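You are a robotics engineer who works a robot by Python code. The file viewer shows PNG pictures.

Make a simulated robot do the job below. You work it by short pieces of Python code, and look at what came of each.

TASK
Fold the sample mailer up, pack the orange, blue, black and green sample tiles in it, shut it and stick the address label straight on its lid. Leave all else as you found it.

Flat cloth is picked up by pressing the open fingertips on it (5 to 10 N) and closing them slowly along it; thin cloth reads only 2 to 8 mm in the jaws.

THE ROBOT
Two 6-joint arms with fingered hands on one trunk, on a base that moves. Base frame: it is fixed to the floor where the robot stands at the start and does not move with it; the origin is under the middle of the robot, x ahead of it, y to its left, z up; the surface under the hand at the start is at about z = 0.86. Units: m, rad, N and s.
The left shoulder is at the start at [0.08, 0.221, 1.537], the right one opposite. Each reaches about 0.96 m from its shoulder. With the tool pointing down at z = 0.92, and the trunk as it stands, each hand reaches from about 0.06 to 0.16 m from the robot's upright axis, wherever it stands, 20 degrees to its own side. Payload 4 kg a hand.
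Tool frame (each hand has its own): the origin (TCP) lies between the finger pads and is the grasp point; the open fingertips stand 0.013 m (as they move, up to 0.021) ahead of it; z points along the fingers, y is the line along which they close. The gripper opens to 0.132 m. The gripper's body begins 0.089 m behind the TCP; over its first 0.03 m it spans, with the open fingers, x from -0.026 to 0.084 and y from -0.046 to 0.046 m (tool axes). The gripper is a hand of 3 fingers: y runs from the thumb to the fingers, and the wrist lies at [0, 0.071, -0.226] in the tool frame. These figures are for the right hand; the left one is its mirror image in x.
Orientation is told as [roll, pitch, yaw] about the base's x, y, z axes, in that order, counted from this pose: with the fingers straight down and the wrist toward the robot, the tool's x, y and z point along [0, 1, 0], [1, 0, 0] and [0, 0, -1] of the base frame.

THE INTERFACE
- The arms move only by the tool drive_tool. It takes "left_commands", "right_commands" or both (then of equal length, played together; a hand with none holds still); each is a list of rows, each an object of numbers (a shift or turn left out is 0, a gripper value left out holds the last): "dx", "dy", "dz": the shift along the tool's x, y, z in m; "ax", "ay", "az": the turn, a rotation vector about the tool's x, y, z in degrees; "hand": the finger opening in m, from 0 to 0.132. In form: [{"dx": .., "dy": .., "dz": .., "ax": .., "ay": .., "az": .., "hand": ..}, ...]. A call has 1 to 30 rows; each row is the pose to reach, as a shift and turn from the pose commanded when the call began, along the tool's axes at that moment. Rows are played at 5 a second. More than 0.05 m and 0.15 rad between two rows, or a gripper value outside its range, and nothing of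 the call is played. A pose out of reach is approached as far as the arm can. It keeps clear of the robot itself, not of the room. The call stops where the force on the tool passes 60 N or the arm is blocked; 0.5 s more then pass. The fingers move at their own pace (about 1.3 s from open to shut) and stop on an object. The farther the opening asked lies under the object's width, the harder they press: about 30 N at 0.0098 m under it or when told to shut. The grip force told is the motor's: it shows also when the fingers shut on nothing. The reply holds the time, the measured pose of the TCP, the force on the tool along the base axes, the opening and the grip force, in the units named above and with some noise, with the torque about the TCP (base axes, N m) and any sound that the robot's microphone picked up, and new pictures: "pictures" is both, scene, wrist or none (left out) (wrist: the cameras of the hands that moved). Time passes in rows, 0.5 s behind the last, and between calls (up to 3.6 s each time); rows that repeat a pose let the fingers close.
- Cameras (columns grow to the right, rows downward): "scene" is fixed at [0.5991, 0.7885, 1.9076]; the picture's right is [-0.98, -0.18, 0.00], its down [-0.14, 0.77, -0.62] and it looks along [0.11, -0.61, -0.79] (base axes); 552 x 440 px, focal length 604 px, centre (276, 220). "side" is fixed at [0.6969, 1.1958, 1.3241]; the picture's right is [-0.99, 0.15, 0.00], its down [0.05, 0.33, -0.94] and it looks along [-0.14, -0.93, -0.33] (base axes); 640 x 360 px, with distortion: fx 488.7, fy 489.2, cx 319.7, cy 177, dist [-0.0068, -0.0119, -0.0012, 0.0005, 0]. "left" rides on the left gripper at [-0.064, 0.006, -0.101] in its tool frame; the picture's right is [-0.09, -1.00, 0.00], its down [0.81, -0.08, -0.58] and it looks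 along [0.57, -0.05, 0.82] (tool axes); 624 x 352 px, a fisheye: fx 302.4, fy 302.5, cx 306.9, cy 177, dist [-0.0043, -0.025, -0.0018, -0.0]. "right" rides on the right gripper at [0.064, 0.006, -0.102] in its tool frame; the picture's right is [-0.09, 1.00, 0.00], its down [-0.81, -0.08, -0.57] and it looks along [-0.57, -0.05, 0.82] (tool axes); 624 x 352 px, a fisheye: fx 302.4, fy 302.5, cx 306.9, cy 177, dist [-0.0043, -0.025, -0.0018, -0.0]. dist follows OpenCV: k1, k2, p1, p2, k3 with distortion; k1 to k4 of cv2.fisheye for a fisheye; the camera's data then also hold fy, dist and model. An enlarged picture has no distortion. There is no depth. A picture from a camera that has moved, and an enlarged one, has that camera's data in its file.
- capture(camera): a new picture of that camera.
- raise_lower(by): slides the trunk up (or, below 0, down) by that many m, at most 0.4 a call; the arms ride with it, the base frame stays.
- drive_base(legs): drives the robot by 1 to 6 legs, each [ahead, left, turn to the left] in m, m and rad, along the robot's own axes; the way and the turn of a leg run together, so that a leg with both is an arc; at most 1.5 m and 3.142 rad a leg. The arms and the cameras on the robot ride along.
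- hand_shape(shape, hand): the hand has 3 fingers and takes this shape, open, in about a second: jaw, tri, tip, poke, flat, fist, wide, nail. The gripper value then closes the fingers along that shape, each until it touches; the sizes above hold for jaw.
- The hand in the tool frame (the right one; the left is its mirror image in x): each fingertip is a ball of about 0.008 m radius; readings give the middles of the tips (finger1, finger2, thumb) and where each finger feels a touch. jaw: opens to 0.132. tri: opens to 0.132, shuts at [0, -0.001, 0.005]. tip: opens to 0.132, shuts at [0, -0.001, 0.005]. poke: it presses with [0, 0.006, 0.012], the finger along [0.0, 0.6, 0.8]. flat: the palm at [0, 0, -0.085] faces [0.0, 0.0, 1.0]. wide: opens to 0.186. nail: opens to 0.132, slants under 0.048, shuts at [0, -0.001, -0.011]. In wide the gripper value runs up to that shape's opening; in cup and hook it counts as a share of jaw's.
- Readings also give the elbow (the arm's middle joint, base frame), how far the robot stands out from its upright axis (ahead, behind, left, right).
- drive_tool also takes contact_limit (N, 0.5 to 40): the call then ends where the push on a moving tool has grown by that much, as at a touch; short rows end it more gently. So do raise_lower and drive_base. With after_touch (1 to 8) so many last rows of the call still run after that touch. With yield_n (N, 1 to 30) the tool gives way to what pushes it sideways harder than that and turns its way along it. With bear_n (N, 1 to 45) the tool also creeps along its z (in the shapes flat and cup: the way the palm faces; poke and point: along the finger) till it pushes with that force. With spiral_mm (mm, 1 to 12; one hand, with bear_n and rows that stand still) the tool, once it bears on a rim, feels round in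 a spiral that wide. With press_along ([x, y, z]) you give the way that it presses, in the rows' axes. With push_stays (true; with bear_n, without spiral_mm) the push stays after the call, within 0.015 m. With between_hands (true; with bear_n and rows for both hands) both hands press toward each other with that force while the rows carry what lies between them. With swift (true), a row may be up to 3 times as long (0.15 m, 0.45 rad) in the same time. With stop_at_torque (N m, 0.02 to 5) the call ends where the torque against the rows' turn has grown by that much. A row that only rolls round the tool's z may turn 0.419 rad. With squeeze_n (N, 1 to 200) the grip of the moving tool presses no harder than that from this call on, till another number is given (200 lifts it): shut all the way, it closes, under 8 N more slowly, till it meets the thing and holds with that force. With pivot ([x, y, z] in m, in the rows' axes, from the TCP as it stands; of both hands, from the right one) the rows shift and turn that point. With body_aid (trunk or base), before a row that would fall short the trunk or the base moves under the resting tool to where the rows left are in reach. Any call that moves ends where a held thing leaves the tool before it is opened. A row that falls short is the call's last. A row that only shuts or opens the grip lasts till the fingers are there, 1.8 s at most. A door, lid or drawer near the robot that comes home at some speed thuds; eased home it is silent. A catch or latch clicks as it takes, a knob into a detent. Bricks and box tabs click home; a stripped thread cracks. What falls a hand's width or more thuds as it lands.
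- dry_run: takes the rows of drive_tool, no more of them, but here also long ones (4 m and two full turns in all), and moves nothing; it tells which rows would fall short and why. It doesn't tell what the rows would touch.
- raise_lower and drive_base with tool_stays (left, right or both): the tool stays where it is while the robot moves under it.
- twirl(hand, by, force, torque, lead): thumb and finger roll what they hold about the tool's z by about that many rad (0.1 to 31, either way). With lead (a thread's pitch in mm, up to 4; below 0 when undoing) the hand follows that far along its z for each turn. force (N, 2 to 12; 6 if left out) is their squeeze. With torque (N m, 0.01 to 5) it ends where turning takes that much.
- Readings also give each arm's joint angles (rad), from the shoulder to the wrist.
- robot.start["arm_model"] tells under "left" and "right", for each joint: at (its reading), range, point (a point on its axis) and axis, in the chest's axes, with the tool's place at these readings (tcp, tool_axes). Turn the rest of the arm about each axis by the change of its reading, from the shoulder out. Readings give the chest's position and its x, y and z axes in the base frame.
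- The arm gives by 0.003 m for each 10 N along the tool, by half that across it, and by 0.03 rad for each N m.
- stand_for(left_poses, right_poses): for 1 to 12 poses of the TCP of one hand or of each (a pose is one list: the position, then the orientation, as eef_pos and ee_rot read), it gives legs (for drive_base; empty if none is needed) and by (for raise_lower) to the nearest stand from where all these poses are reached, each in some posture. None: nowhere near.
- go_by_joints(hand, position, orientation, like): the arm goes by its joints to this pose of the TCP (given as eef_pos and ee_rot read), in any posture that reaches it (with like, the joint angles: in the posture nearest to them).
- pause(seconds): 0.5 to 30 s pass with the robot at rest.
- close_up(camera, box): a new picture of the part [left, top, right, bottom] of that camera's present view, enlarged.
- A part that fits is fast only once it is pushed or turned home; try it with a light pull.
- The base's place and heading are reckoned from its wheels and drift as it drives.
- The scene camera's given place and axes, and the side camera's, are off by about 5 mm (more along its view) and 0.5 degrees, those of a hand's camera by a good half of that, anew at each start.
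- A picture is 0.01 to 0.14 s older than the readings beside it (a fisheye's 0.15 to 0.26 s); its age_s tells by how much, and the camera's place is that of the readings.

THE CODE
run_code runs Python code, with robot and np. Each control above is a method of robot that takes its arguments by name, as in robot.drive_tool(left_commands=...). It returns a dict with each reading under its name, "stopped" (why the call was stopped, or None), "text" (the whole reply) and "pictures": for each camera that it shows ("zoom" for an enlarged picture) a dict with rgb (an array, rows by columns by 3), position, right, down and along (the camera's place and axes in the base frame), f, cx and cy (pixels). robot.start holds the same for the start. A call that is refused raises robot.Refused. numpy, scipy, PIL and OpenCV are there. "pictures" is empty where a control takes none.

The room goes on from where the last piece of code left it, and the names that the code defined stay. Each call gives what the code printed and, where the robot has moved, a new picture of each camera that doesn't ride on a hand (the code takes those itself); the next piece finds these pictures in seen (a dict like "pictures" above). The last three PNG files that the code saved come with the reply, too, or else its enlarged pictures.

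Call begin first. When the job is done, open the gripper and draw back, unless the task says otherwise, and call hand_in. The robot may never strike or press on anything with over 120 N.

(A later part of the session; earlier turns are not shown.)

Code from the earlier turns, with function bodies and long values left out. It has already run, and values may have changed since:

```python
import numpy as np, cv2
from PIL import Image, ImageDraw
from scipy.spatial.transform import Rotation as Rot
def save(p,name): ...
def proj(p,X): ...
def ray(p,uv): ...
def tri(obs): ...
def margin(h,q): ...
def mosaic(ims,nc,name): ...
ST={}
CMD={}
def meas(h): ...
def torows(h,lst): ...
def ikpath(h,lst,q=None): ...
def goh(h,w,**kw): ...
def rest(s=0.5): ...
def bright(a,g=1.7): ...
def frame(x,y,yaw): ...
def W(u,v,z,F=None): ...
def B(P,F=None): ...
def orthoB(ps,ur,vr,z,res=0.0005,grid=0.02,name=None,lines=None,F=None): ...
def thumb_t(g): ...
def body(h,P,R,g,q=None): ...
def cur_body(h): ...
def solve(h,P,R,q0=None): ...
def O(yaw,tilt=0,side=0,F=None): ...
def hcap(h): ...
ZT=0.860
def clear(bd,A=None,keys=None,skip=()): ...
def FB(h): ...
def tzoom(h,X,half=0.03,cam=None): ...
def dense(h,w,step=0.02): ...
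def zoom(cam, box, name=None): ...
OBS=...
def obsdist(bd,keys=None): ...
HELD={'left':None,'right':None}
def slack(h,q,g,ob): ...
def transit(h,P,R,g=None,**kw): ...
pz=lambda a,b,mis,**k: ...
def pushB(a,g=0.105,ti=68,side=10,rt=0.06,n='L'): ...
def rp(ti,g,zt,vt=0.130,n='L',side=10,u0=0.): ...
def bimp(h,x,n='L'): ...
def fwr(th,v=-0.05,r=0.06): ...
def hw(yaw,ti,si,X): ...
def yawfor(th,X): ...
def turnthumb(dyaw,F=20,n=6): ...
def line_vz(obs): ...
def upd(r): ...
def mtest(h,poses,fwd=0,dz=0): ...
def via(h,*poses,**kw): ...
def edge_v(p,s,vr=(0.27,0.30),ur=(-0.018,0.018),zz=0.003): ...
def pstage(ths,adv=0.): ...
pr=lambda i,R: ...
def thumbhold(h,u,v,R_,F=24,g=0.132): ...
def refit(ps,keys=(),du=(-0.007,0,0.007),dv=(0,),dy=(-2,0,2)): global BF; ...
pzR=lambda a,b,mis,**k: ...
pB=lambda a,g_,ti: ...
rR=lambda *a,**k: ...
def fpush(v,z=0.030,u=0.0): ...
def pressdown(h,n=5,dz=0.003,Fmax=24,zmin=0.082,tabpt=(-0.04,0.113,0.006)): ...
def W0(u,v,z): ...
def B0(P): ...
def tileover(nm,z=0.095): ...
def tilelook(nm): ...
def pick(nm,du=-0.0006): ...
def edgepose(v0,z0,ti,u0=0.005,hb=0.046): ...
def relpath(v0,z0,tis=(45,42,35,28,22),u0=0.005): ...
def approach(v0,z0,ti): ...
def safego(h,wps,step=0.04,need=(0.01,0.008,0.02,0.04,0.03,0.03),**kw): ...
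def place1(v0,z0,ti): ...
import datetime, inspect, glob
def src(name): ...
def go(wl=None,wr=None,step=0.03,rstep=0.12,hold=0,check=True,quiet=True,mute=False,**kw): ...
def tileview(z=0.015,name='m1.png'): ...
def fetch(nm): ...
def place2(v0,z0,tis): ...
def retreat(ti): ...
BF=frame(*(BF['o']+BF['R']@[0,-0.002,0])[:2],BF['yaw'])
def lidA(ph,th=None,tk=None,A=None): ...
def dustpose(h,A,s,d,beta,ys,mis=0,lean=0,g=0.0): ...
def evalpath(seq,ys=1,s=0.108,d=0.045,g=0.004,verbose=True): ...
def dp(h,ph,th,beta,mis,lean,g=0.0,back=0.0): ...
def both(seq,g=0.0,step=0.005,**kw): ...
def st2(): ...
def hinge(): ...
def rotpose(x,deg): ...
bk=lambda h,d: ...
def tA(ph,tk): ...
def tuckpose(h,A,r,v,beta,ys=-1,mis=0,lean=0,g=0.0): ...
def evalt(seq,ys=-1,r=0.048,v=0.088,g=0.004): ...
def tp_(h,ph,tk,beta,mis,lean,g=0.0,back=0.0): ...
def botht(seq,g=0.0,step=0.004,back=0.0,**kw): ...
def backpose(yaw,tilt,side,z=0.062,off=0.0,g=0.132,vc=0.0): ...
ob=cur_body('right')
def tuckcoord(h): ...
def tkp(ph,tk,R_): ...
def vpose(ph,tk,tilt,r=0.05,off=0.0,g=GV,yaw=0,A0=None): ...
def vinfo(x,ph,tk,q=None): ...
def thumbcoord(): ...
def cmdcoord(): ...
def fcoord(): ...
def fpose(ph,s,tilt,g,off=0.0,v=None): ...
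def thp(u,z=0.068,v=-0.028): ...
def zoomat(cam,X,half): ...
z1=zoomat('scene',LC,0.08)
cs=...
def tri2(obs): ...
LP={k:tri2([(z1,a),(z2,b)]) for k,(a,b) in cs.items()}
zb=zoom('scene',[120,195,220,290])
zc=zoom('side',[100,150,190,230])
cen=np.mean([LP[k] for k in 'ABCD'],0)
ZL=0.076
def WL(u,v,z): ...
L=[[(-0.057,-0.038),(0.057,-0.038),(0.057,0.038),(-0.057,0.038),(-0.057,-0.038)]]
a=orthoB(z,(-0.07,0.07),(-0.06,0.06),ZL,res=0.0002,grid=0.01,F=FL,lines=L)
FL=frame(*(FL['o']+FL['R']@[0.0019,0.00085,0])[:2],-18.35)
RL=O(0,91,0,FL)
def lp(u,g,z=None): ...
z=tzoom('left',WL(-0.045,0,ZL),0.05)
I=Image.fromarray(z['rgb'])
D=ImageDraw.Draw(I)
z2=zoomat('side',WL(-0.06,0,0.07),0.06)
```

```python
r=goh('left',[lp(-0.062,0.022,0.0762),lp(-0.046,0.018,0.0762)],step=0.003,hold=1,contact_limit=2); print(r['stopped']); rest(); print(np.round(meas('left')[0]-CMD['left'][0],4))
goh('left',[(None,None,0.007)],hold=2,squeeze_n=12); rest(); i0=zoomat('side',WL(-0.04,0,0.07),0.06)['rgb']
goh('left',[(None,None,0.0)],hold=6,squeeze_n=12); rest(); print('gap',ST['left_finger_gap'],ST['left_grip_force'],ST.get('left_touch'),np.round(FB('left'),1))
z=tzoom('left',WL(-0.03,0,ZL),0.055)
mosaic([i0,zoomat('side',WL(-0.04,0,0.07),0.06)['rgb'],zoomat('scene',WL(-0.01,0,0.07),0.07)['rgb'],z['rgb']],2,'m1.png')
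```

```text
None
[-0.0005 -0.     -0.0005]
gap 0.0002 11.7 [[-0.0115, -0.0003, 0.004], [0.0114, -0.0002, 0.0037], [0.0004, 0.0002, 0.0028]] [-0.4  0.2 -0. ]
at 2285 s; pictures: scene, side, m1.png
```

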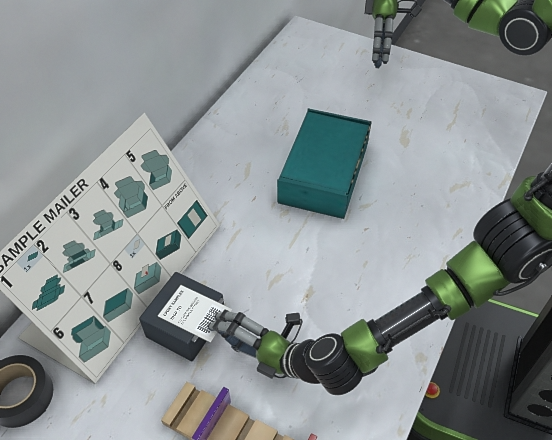

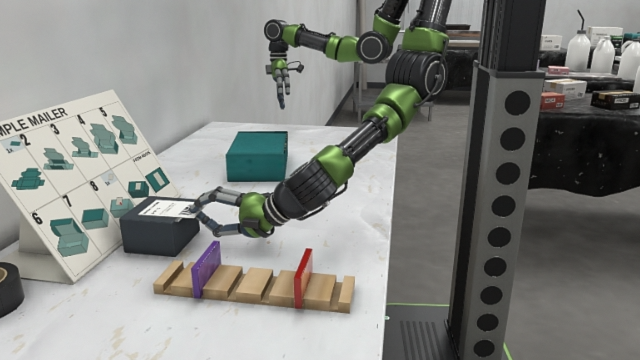

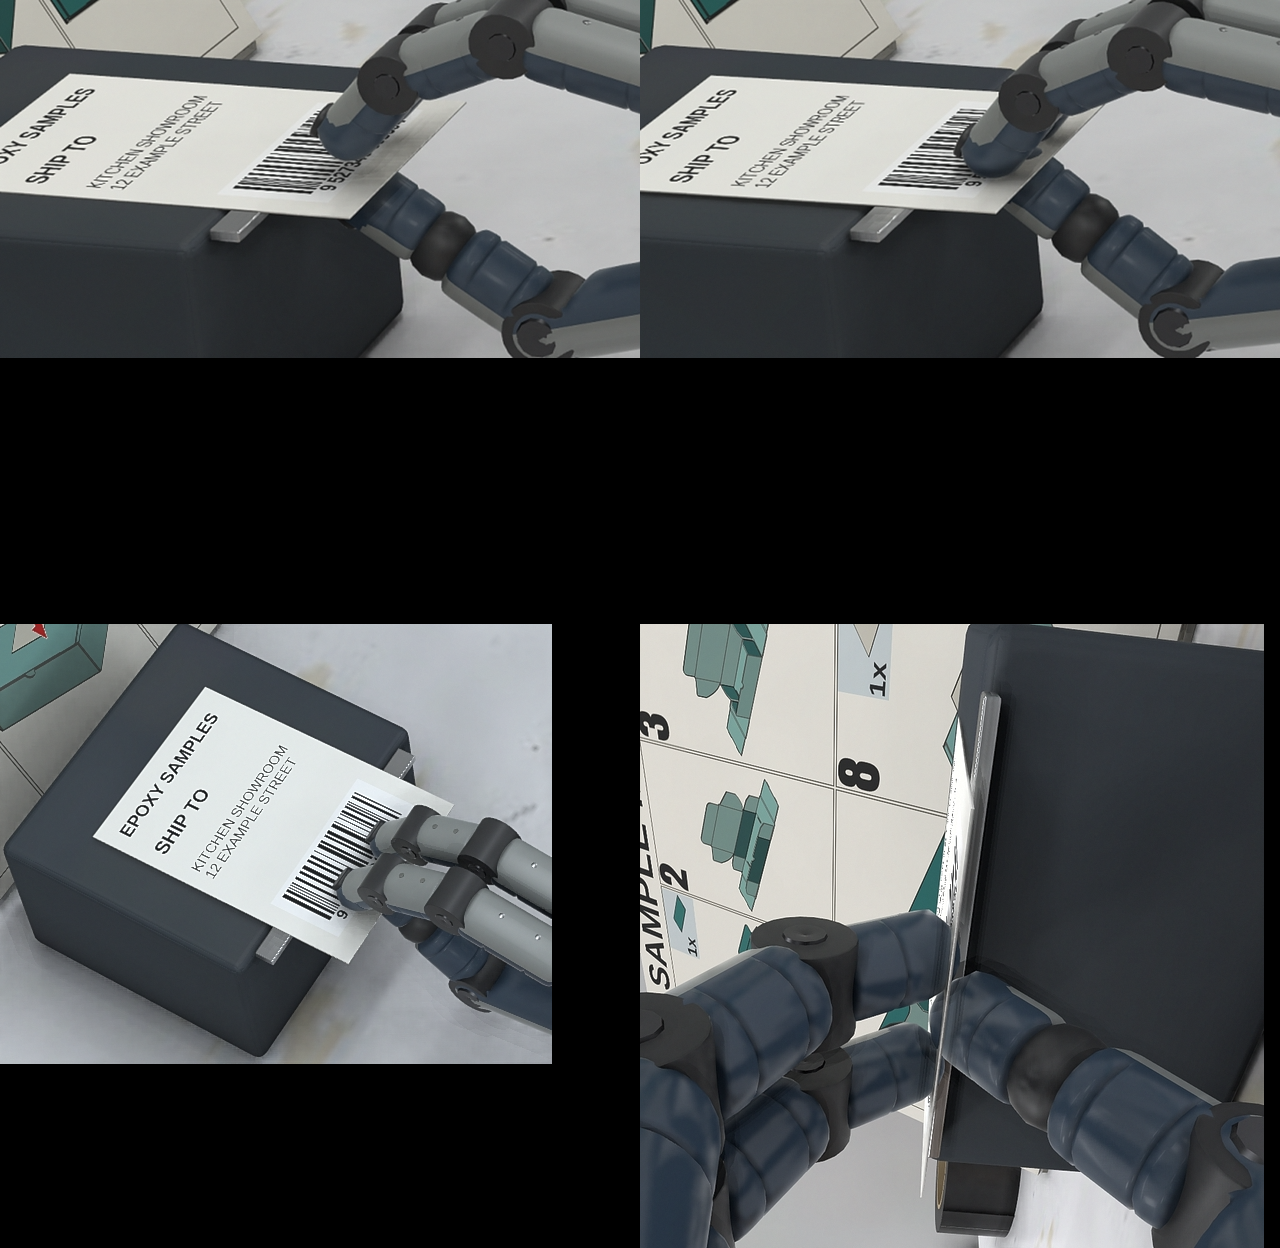

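```python
ims=[]
for u,z in ((-0.050,0.0775),(-0.060,0.081),(-0.085,0.095)):
    r=goh('left',[lp(u,0.0,z)],step=0.002,hold=1,contact_limit=6); rest(); print(r['stopped'],'gap',ST['left_finger_gap'],ST.get('left_touch'),np.round(FB('left'),1))
    ims.append(zoomat('side',WL(-0.03,0,0.075),0.085)['rgb'])
    if r['stopped']: break
ims.append(hcap('left')['rgb'])
mosaic(ims,2,'m1.png')
```

```text
None gap 0.0 [[-0.0104, 0.0001, 0.0045], [0.0126, 0.0003, 0.0039], [-0.0003, 0.0003, 0.0033]] [ 0.5 -0.   0.5]
None gap 0.0 [[-0.011, -0.0005, 0.0038], [0.0126, -0.0002, 0.004], [0.0002, 0.0007, 0.0021]] [0.1 0.5 0.3]
None gap 0.0 [[-0.0122, 0.0006, 0.0037], [0.0123, 0.0002, 0.0034], [0.0, -0.0019, 0.0043]] [-0.3 -0.3  0.2]
at 2293 s; pictures: scene, side, m1.png
```

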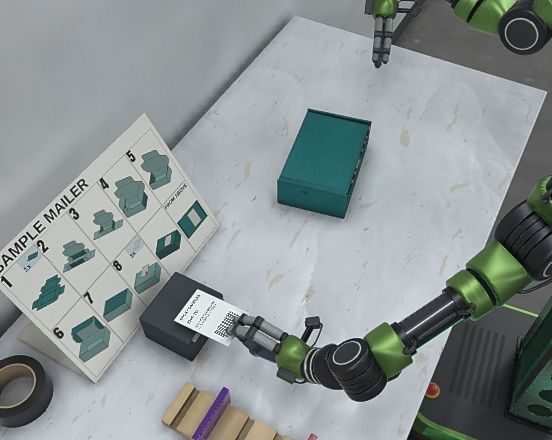

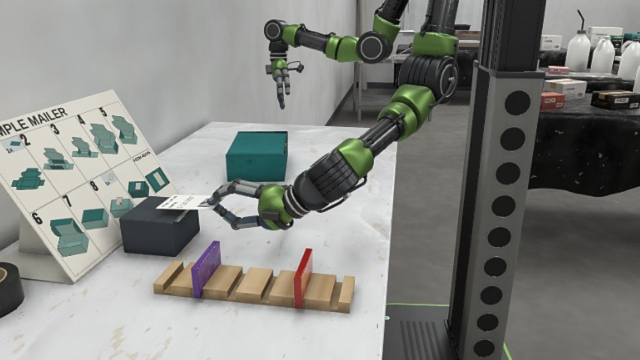

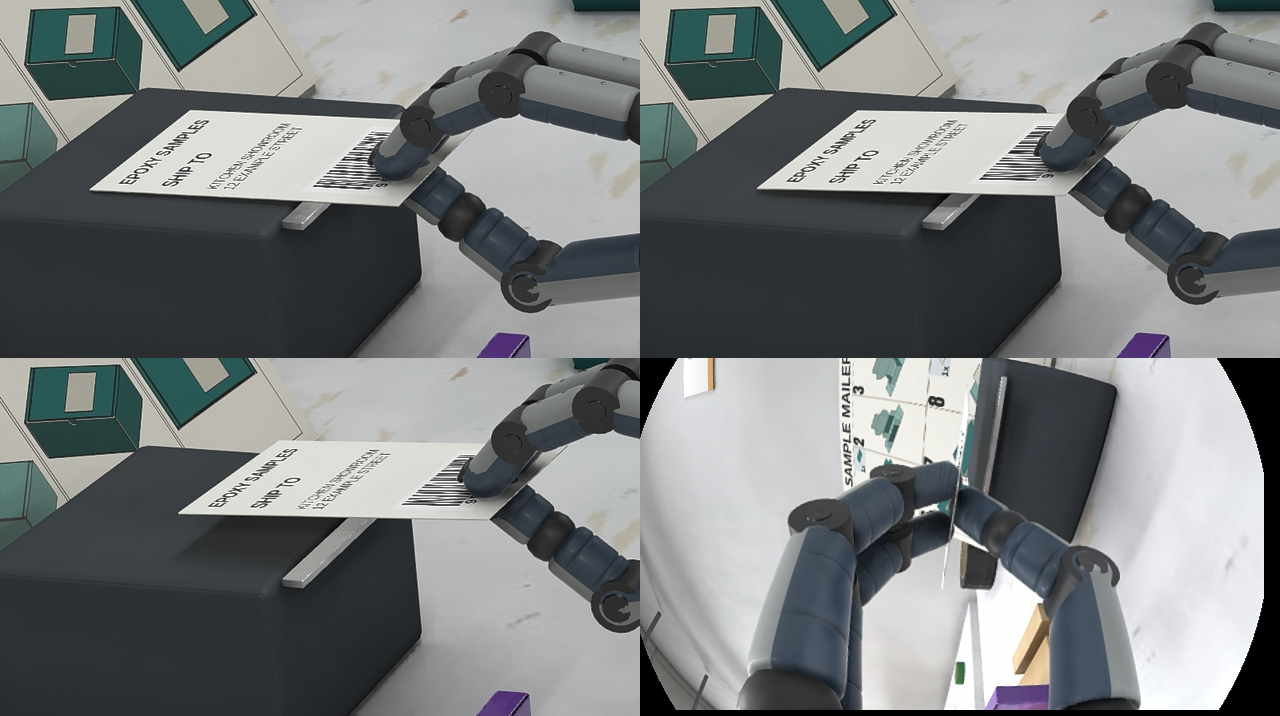

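```python
LS=np.array([[x,0,z] for x in(-0.032,0,0.032) for z in (0.02,0.05,0.08,0.10)]); HELD['left']=(LS,np.full(len(LS),0.008))
CMD['left']=CMD['left'][:2]+(0.0,)
wps=[(WL(-0.11,0,0.15),O(0,86,0,FL),0.0),(W(-0.045,0.30,0.18),O(0,76,0),0.0),(W(-0.033,0.0,0.165),O(0,69,0),0.0)]
r=safego('left',wps,step=0.02,rstep=0.06,hold=1); print(r['stopped']); rest(); print('gap',ST['left_finger_gap'],ST.get('left_touch'))
ob=cur_body('left')
for x in [(W(0.075,-0.10,0.16),O(90,30,0)),(W(0.075,-0.08,0.17),O(90,20,0)),(W(0.085,-0.06,0.17),O(90,20,-5))]:
    q=solve('right',*x); print(None if q is None else np.round(slack('right',q,0.132,ob),3))
```

```text
Traceback (most recent call last):
  File "code259", line 4, in <module>
    r=safego('left',wps,step=0.02,rstep=0.06,hold=1); print(r['stopped']); rest(); print('gap',ST['left_finger_gap'],ST.get('left_touch'))
  File "code195", line 4, in safego
    return goh(h,wps,step=step,**kw)
RuntimeError: dry run: left hand would fall short: row 13, 14, 15, 16, 17, 18, 19, 20, 21, 22, 23, 24, 25, 26, 27, 28, 29, 30 (row 13: the arm would meet the robot's body; short by 0.015 m and 0.017 rad; another posture of the arm reaches the last pose; with body_aid the robot looks for a place from which the rows are in reach)
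left fingertips at the last pose, as now bent (base frame): [[0.635, -0.199, 1.028], [0.638, -0.176, 1.029], [0.631, -0.187, 1.017]]
at 2293 s; pictures: scene, side
```

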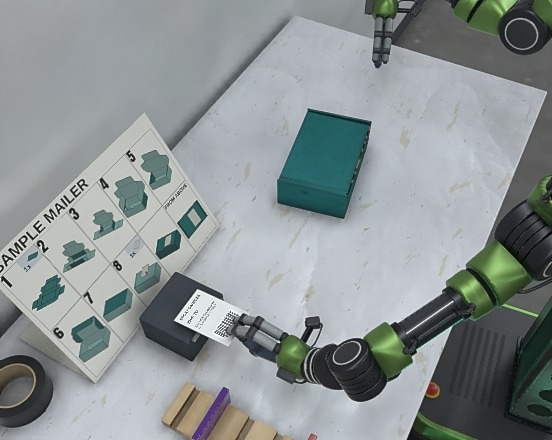

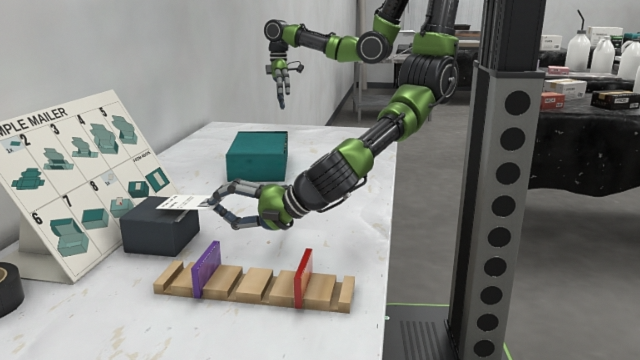

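```python
w=dense('left',wps,0.02); qs,e,m=ikpath('left',w)
for i in range(0,len(w),3): print(i,np.round(B(w[i][0]),3),np.round(qs[i],2))
print(robot.start['arm_model']['left'] if False else [ (j.get('range')) for j in robot.start['arm_model']['left']['joints']] if 'joints' in robot.start['arm_model']['left'] else robot.start['arm_model']['left'].keys())
def dry(h,xs):
    d=robot.dry_run(**{h+'_commands':torows(h,xs)}); return d['text'].split('\n')[0][:230]
for x in [(W(-0.033,0,0.165),O(0,69,0)),(W(-0.033,0,0.13),O(0,66,0)),(W(-0.025,0,0.14),O(0,58,0)),(W(-0.04,0,0.11),O(0,50,0)),(W(0.03,0,0.14),O(0,66,0)),(W(-0.03,0.15,0.14),O(0,66,0)),(W(-0.03,0.25,0.16),O(0,66,0))]:
    print(np.round(B(x[0]),3),np.round(solve('left',*x),2),dry('left',[(x[0],x[1],0.0)]))
print(np.round(ST['left_elbow'],3) if 'left_elbow' in ST else [k for k in ST])
```

```text
0 [0.032 0.497 0.114] [ 0.89  0.07  0.    1.26  0.87 -0.98 -1.38]
3 [0.013 0.482 0.153] [ 0.88 -0.04  0.    1.55  0.71 -1.11 -1.16]
6 [-0.005  0.427  0.161] [ 0.76 -0.2   0.    1.76  0.58 -1.07 -0.95]
9 [-0.022  0.373  0.169] [ 0.59 -0.33  0.    1.92  0.42 -1.03 -0.69]
12 [-0.039  0.318  0.177] [ 0.36 -0.43  0.    2.04  0.2  -1.   -0.34]
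15 [-0.043  0.262  0.178] [ 0.09 -0.45  0.    2.08 -0.   -1.01  0.01]
18 [-0.041  0.206  0.175] [-0.17 -0.42  0.    2.06 -0.16 -1.07  0.29]
21 [-0.039  0.15   0.172] [-0.38 -0.35  0.    2.02 -0.27 -1.17  0.51]
24 [-0.037  0.094  0.17 ] [-0.55 -0.26  0.    1.95 -0.33 -1.26  0.67]
27 [-0.035  0.038  0.167] [-0.68 -0.15  0.    1.86 -0.36 -1.33  0.79]
dict_keys(['at', 'range', 'point', 'axis', 'slides', 'tcp', 'tool_axes'])
[-0.033 -0.     0.165] [-0.74 -0.07  0.    1.78 -0.37 -1.37  0.85] every row is in reach
[-0.033 -0.     0.13 ] [-0.73 -0.06  0.    1.7  -0.33 -1.33  0.85] every row is in reach
[-0.025  0.     0.14 ] [-0.67  0.    0.    1.73 -0.21 -1.5   0.75] every row is in reach
[-0.04  0.    0.11] [-0.65  0.02  0.    1.67 -0.12 -1.57  0.73] every row is in reach
[0.03 0.   0.14] [-0.61  0.07  0.    1.59 -0.3  -1.31  0.73] every row is in reach
[-0.03  0.15  0.14] [-0.34 -0.29  0.    1.94 -0.19 -1.24  0.45] every row is in reach
[-0.03  0.25  0.16] [ 0.04 -0.35  0.    2.05 -0.02 -1.24  0.06] every row is in reach
[0.299 0.173 1.167]
at 2293 s; pictures: scene, side
```

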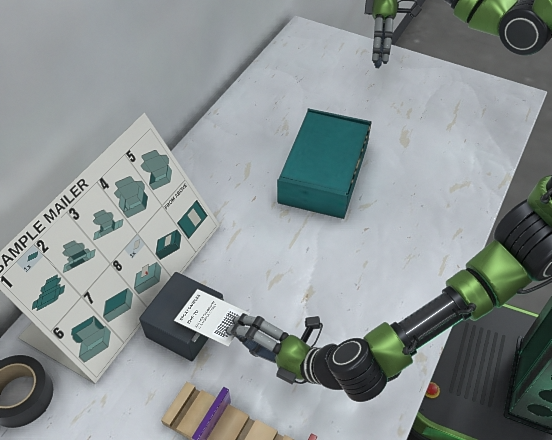

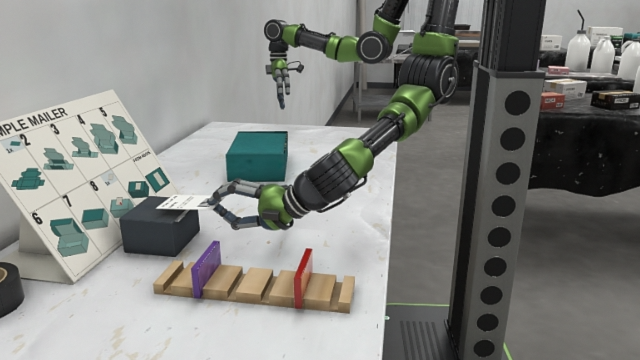

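```python
wps=[(WL(-0.105,0,0.15),O(0,80,0,FL),0.0),(W(0.0,0.40,0.175),O(-4,68,0),0.0),(W(0.0,0.27,0.175),O(0,63,0),0.0),(W(-0.015,0.13,0.172),O(0,64,0),0.0),(W(-0.032,0.0,0.165),O(0,67,0),0.0)]
r=safego('left',wps,step=0.02,rstep=0.06,hold=1); print(r['stopped']); rest(); print('gap',ST['left_finger_gap'],ST.get('left_touch'))
ob=cur_body('left')
for x in [(W(0.075,-0.10,0.16),O(90,30,0)),(W(0.075,-0.08,0.17),O(90,20,0)),(W(0.085,-0.06,0.17),O(90,20,-5)),(W(0.07,-0.13,0.15),O(90,35,0))]:
    q=solve('right',*x); print(None if q is None else np.round(slack('right',q,0.06,ob),3))
z1=zoomat('scene',W(0,0,0.1),0.12); z2=zoomat('side',W(0,0,0.1),0.11); mosaic([z1['rgb'],z2['rgb']],2,'m1.png')
```

```text
None
gap 0.0001 [[-0.0113, -0.0006, 0.0035], [0.0122, 0.0005, 0.0039], [-0.0001, -0.0004, 0.0032]]
[0.129 0.048 0.187 0.057 0.165 0.283]
[0.145 0.062 0.198 0.033 0.161 0.218]
[0.145 0.066 0.212 0.02  0.158 0.274]
[0.116 0.049 0.183 0.077 0.168 0.325]
at 2302 s; pictures: scene, side, m1.png
```

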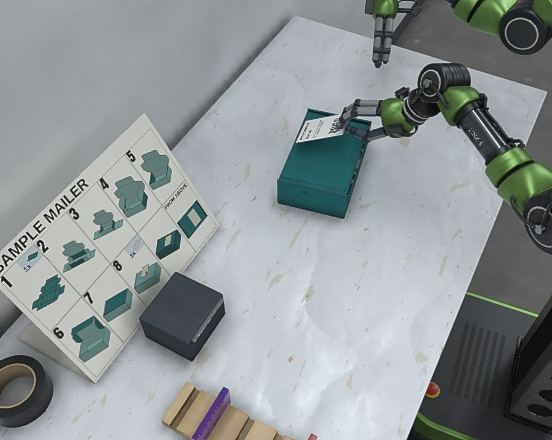

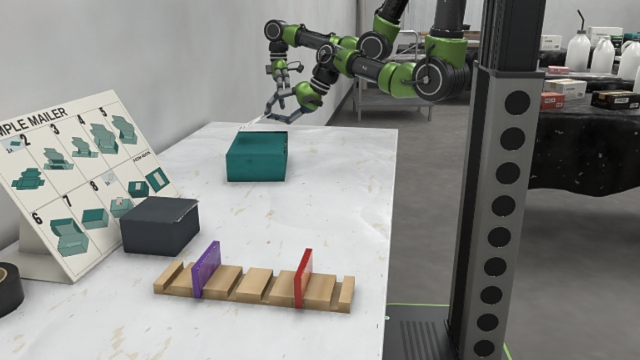

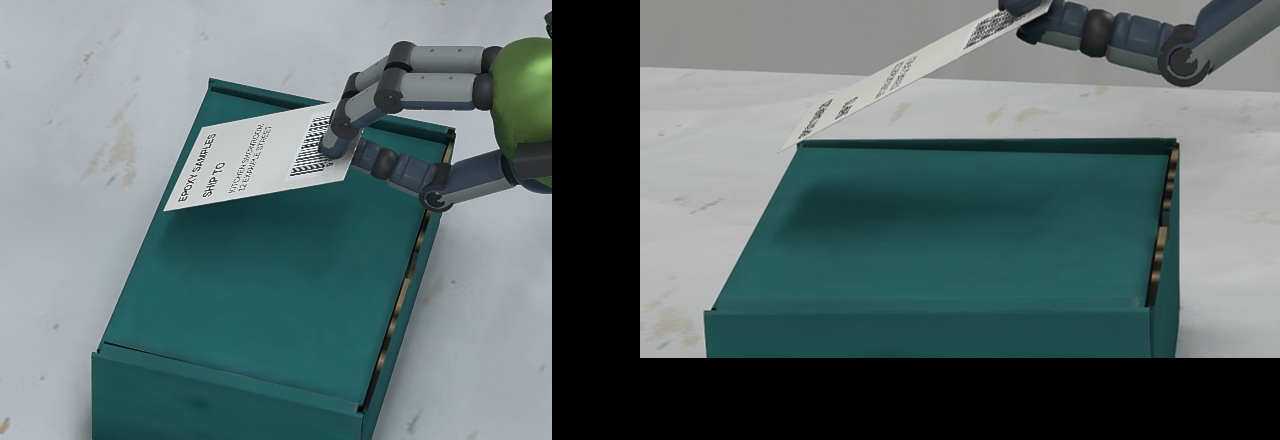

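```python
goh('left',[(W(-0.032,0.0,0.140),O(0,67,0),0.0)],step=0.005,hold=1)
transit('right',W(0.08,-0.115,0.165),O(90,32,0),0.132); rest()
zs=zoomat('scene',W(0,0,0.085),0.10); zd=zoomat('side',W(0,0,0.095),0.095); pr=hcap('right'); zr=tzoom('right',W(0.02,0,0.095),0.075); pl=hcap('left')
mosaic([zs['rgb'],zd['rgb']],2,'m1.png'); mosaic([zr['rgb'],pr['rgb'],pl['rgb']],2,'m2.png')
```

```text
at 2307 s; pictures: scene, side, m1.png, m2.png
```

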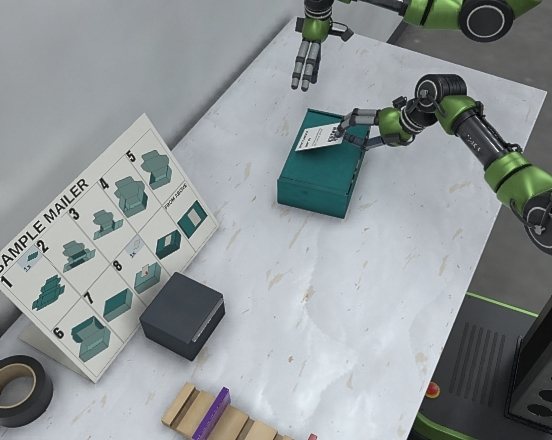

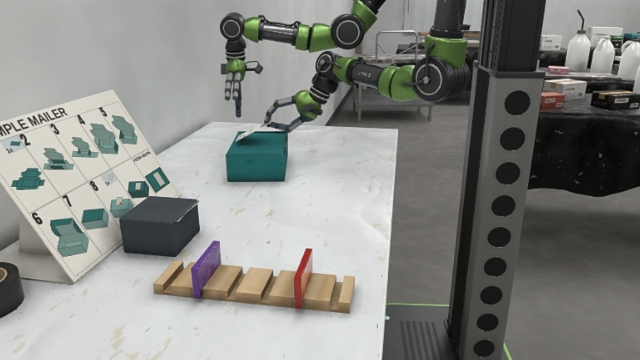

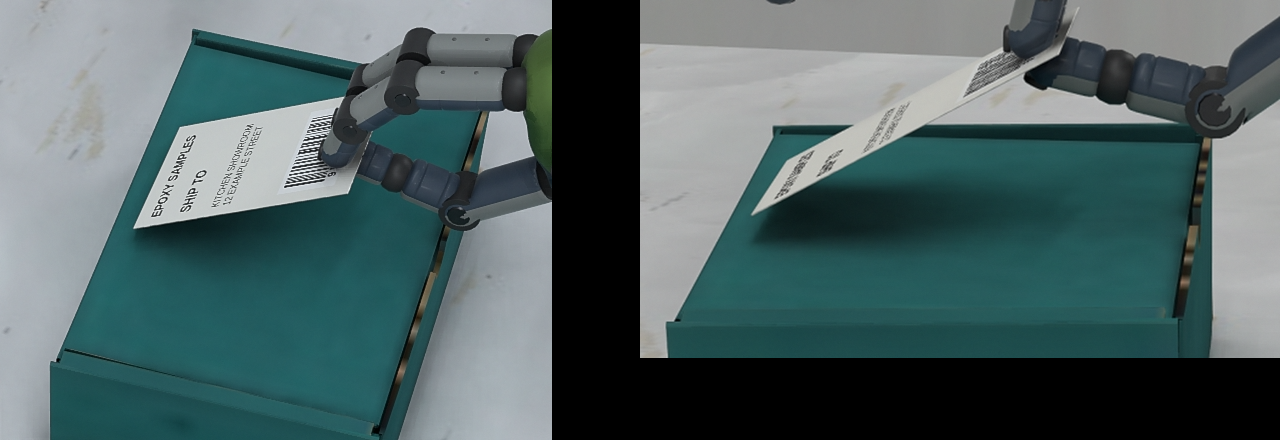

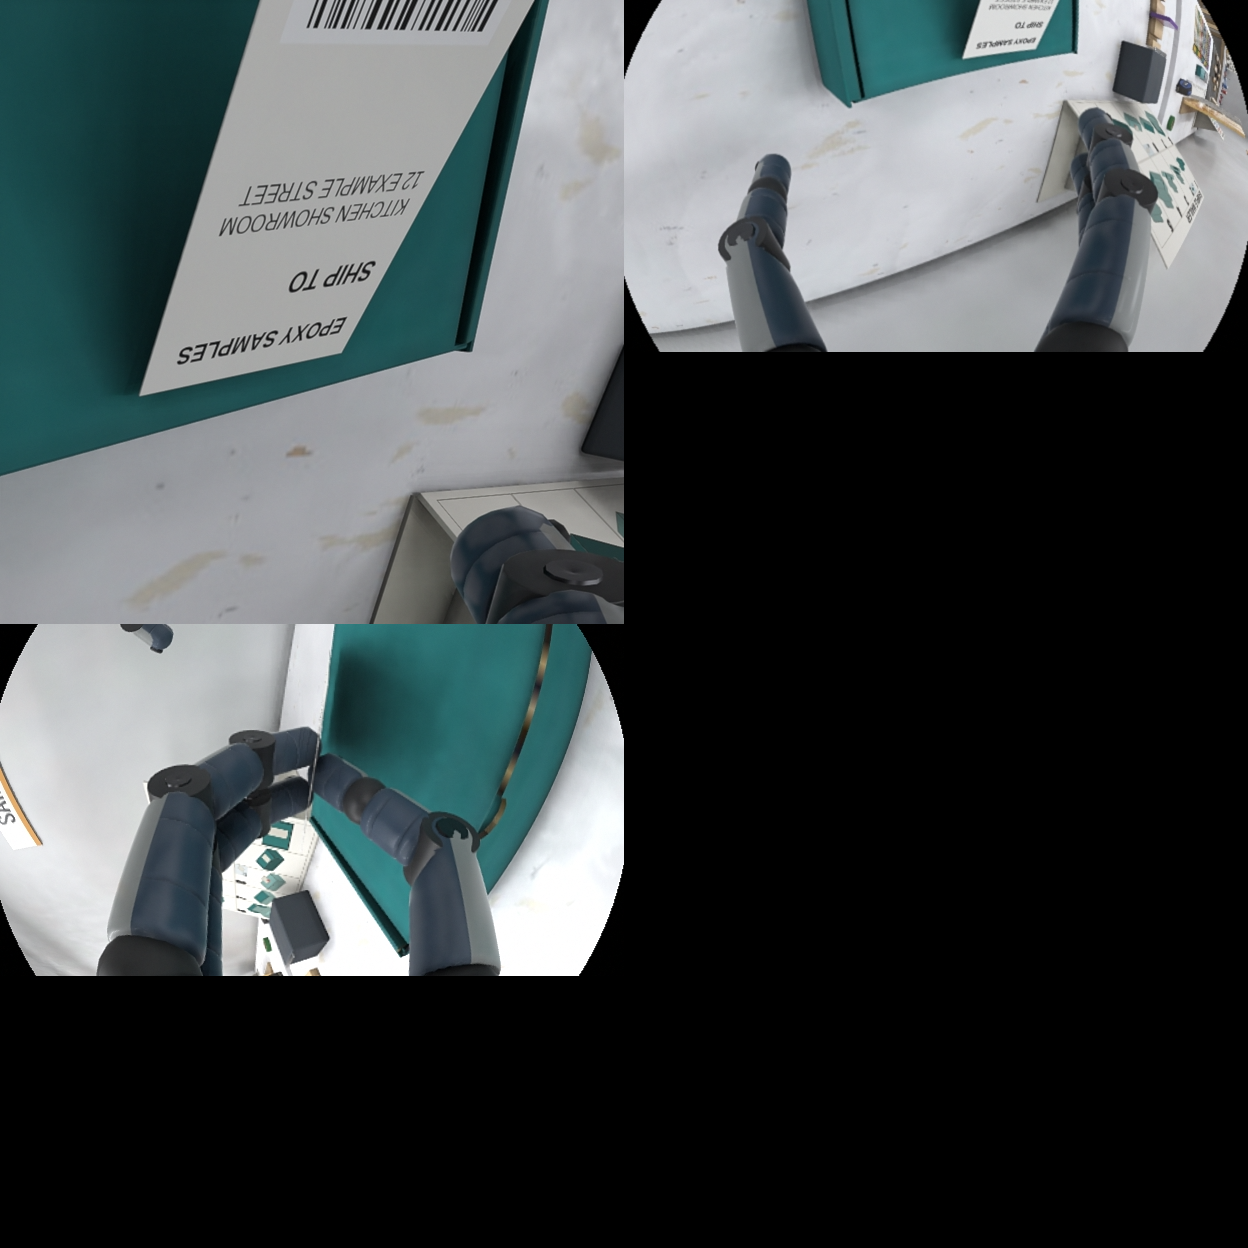

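```python
obsL={'A':[(zs,(180,127)),(zd,(147,161)),(zr,(140,395))],'B':[(zs,(134,229)),(zd,(111,215)),(zr,(342,353))],'C':[(zs,(349,194)),(zd,(422,54))]}
for k,o in obsL.items():
    X,res=tri(o); print(k,np.round(B(X)*1000,1),np.round(np.array(res)*1000,1), '| scene+side',np.round(B(tri(o[:2])[0])*1000,1))
X,res=tri([(zs,(65,350)),(zr,(455,345))]); print('lid back-left',np.round(B(X)*1000,1),res)
X,res=tri([(zs,(51,362)),(zd,(27,322)),(zr,(472,351))]); print('wall back-left',np.round(B(X)*1000,1),res)
X,res=tri([(zs,(193,30)),(zd,(133,126))]); print('wall back-right',np.round(B(X)*1000,1),res)
z0=zoomat('scene',W(0,0,0.08),0.125)
a=orthoB(z0,(-0.095,0.095),(-0.135,0.135),0.080,res=0.00025,grid=0.01); b=orthoB([pr,zr],(-0.095,0.095),(-0.135,0.135),0.080,res=0.00025,grid=0.01)
save(bright(a,1.4),'m1.png'); save(bright(b,1.4),'m2.png')
```

```text
A [ 62.5 -39.3  88.9] [0.4 0.6 0.9] | scene+side [ 62.8 -38.7  89.4]
B [63.9 37.1 91. ] [0.2 0.5 0.4] | scene+side [63.9 37.9 91.5]
C [-37.7  38.6 144.5] [0.4 0.4] | scene+side [-37.7  38.6 144.5]
lid back-left [ 74.6 111.8  79.5] [0.0001224283982850694, 0.00012242839828502343]
wall back-left [ 78.4 121.8  80.7] [0.00011373363666378605, 0.0003649336837496414, 0.00033493444955138993]
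wall back-right [  78.7 -118.7   81.4] [0.0002232915522927679, 0.00022329155229284942]
at 2307 s; pictures: m1.png, m2.png
```

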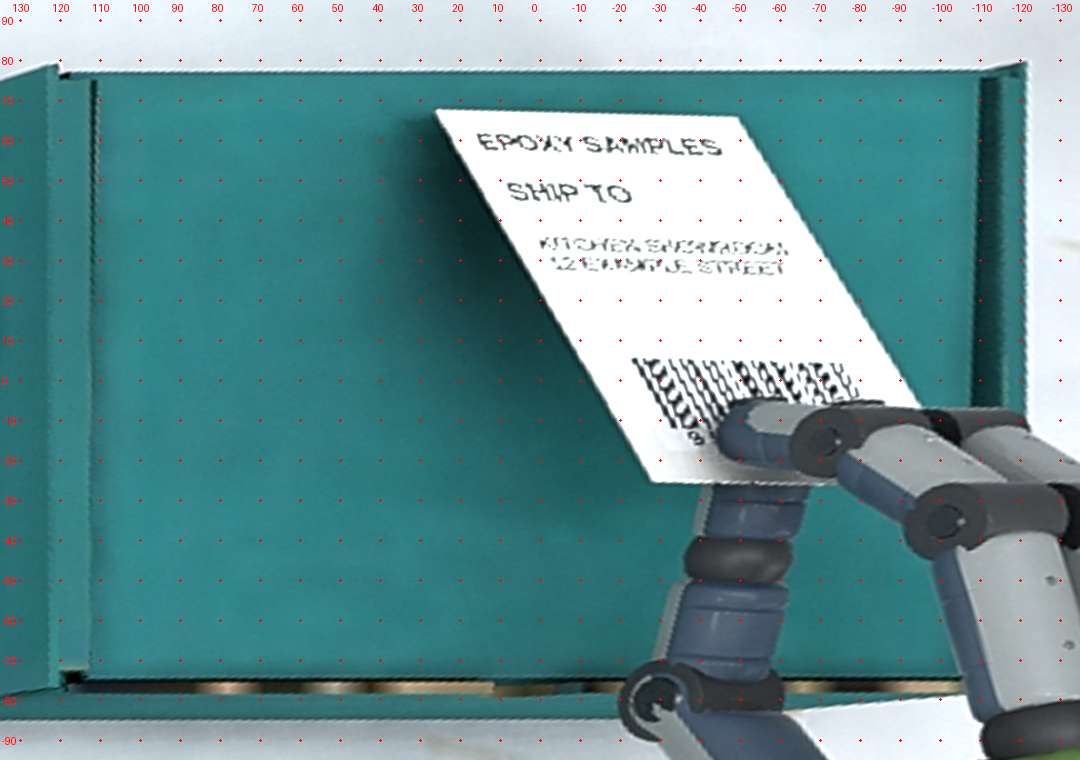

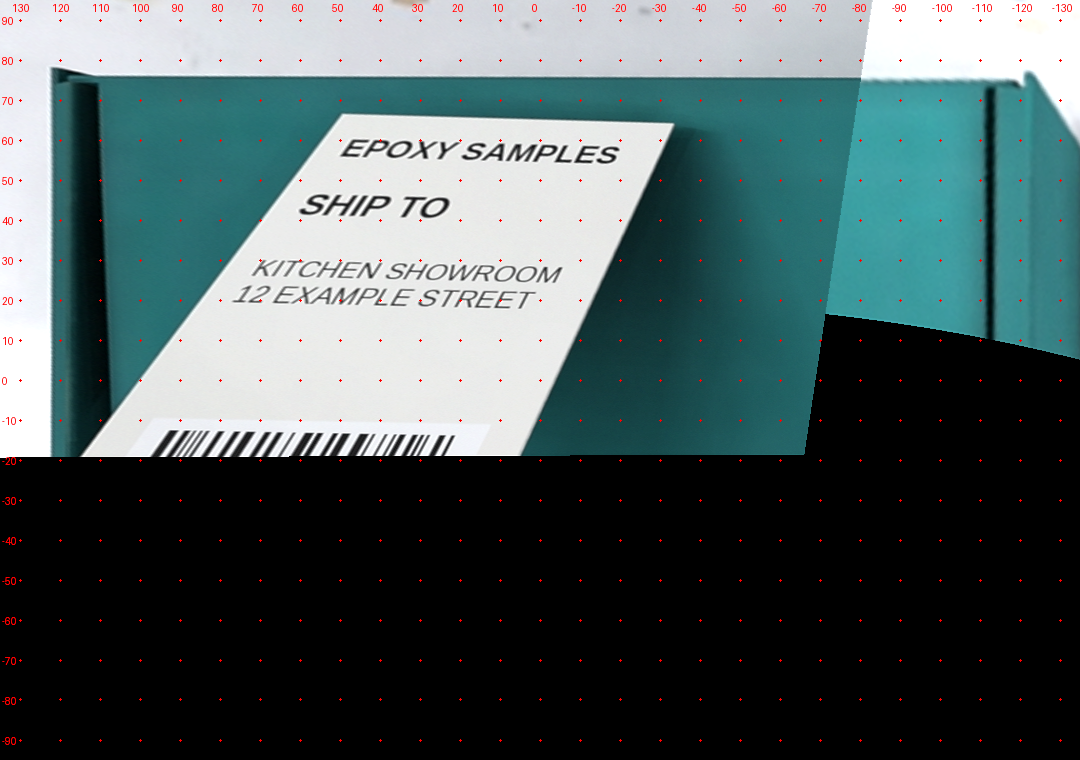

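```python
A_,B_,C_=[tri(obsL[k])[0] for k in 'ABC']
def labframe(A_,B_,C_):
    ey=(B_-A_)/np.linalg.norm(B_-A_); ex=(B_-C_); ex-=ey*(ex@ey); ex/=np.linalg.norm(ex); return (A_+B_)/2,np.c_[ex,ey,np.cross(ex,ey)]
E0,RL0=labframe(A_,B_,C_); gam=np.degrees(np.arcsin(-RL0[2,0])); print('gamma',gam)
RLt=BF['R']@Rot.from_euler('y',gam,degrees=True).as_matrix(); Q=RLt@RL0.T; print('turn',np.round(Rot.from_matrix(Q).as_rotvec(degrees=True)@BF['R'],2))
P,R_,_=CMD['left']
def place_at(z): return (W(0.0584,0.0003,z)+Q@(P-E0),Q@R_,0.0)
x=place_at(0.0785); qs,e,m=ikpath('left',[x]); HELD['left']=None; print(clear(body('left',x[0],x[1],0.016,qs[-1]))[:3])
goh('left',[place_at(0.087)],step=0.002,hold=1); goh('left',[place_at(0.083)],step=0.001,hold=2); rest()
def lablook():
    zs=zoomat('scene',W(0.02,0,0.09),0.06); zd=zoomat('side',W(0.02,0,0.095),0.06); zr=tzoom('right',W(0.04,0,0.085),0.06); return zs,zd,zr
def whitequad(z,X):
    im=z['rgb'].astype(int); m=((im.min(2)>120)&(im.max(2)-im.min(2)<25)).astype(np.uint8); return m
zs,zd,zr=lablook(); mosaic([zs['rgb'],zd['rgb'],zr['rgb']],3,'m1.png')
```

```text
gamma 27.79086756293675
turn [-1.51  0.    1.06]
[(0.015, 'front', 't1'), (0.0192, 'lid', 't1'), (0.0203, 'tuck', 't1')]
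at 2309 s; pictures: scene, side, m1.png
```

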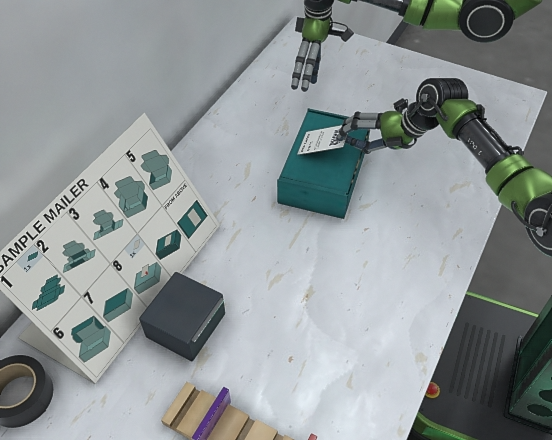

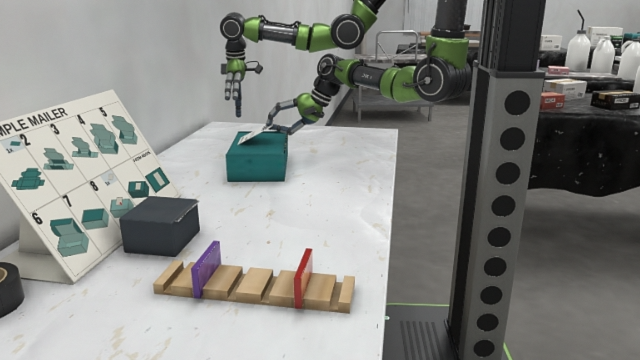

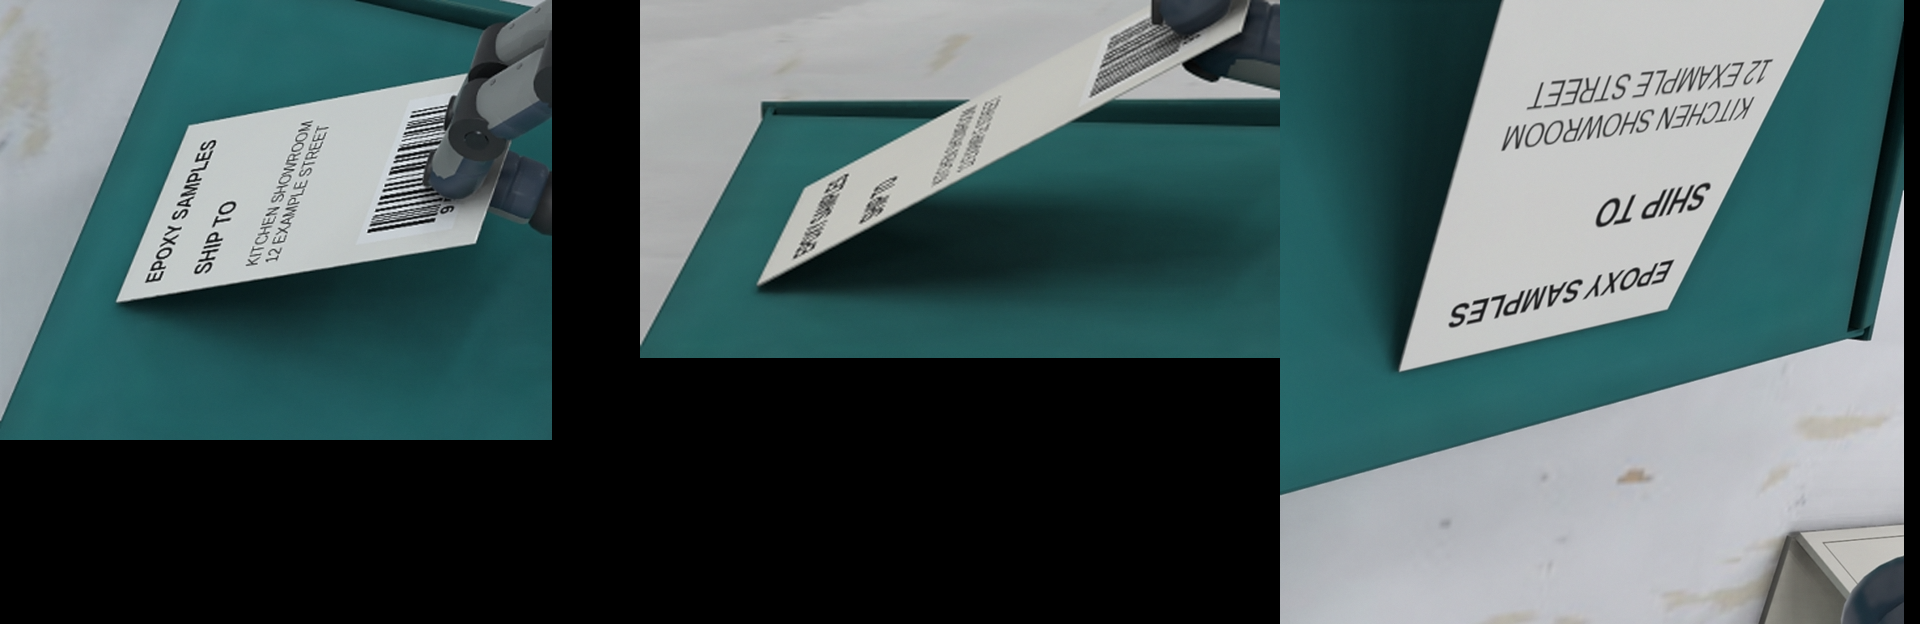

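```python
obs2={'A':[(zs,(189,125)),(zd,(165,188)),(zr,(119,371))],'B':[(zs,(116,302)),(zd,(116,287)),(zr,(388,310))],'C':[(zs,(475,243)),(zd,(602,30))]}
for k,o in obs2.items():
    X,res=tri(o); print(k,np.round(B(X)*1000,1),np.round(np.array(res)*1000,1))
def onplane(p,uv,z): 
    d=ray(p,uv); return B(p['position']+d*((ZT+z-p['position'][2])/d[2]))
print('lid back edge (right cam)',[np.round(onplane(zr,uv,0.0795)*1000,1) for uv in ((0,494),(570,340))],'scene',[np.round(onplane(zs,uv,0.0795)*1000,1) for uv in ((180,0),(0,422))])
for nm,p,a,b in (('right',zr,(119,371),(388,310)),('scene',zs,(189,125),(116,302))): print(nm,np.round(onplane(p,a,0.083)*1000,1),np.round(onplane(p,b,0.083)*1000,1))
```

```text
A [ 58.3 -38.7  82.1] [0.7 0.5 1. ]
B [58.5 37.9 81.9] [0.3 0.3 0.6]
C [-42.3  39.  136. ] [0.4 0.4]
lid back edge (right cam) [array([ 75.8, -67.7,  79.5]), array([ 77.1, 113.7,  79.5])] scene [array([ 77.2, -92.9,  79.5]), array([77. , 90.4, 79.5])]
right [ 57.  -39.7  83. ] [57.6 36.4 83. ]
scene [ 58.7 -37.4  83. ] [58.5 39.  83. ]
at 2309 s; pictures: none, as the robot has not moved
```

```python
x=place_at(0.0795); x=(x[0]+BF['R']@[0,0.0005,0],x[1],0.0)
goh('left',[x],step=0.001,hold=2); rest(); print(np.round(FB('left'),1)); v0=lablook()
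def gthumb(g):
    P,R_,g0=CMD['left']; return (P+R_@(thumb_t(g0)-thumb_t(g)),R_,g)
for g in (0.004,0.008,0.012):
    r=goh('left',[gthumb(g)],step=0.001,hold=2)
rest(); print('gap',ST['left_finger_gap'],ST.get('left_touch')); v1=lablook()
P,R_,g=CMD['left']; goh('left',[(P+BF['R']@[-0.004,0,0],)],step=0.001,hold=2); rest(); v2=lablook()
mosaic([v[i]['rgb'] for i in (0,1) for v in (v0,v1,v2)],3,'m1.png'); mosaic([v[2]['rgb'] for v in (v0,v1,v2)],3,'m2.png')
```

```text
[-0.3  0.2  0.1]
gap 0.0115 None
at 2317 s; pictures: scene, side, m1.png, m2.png
```

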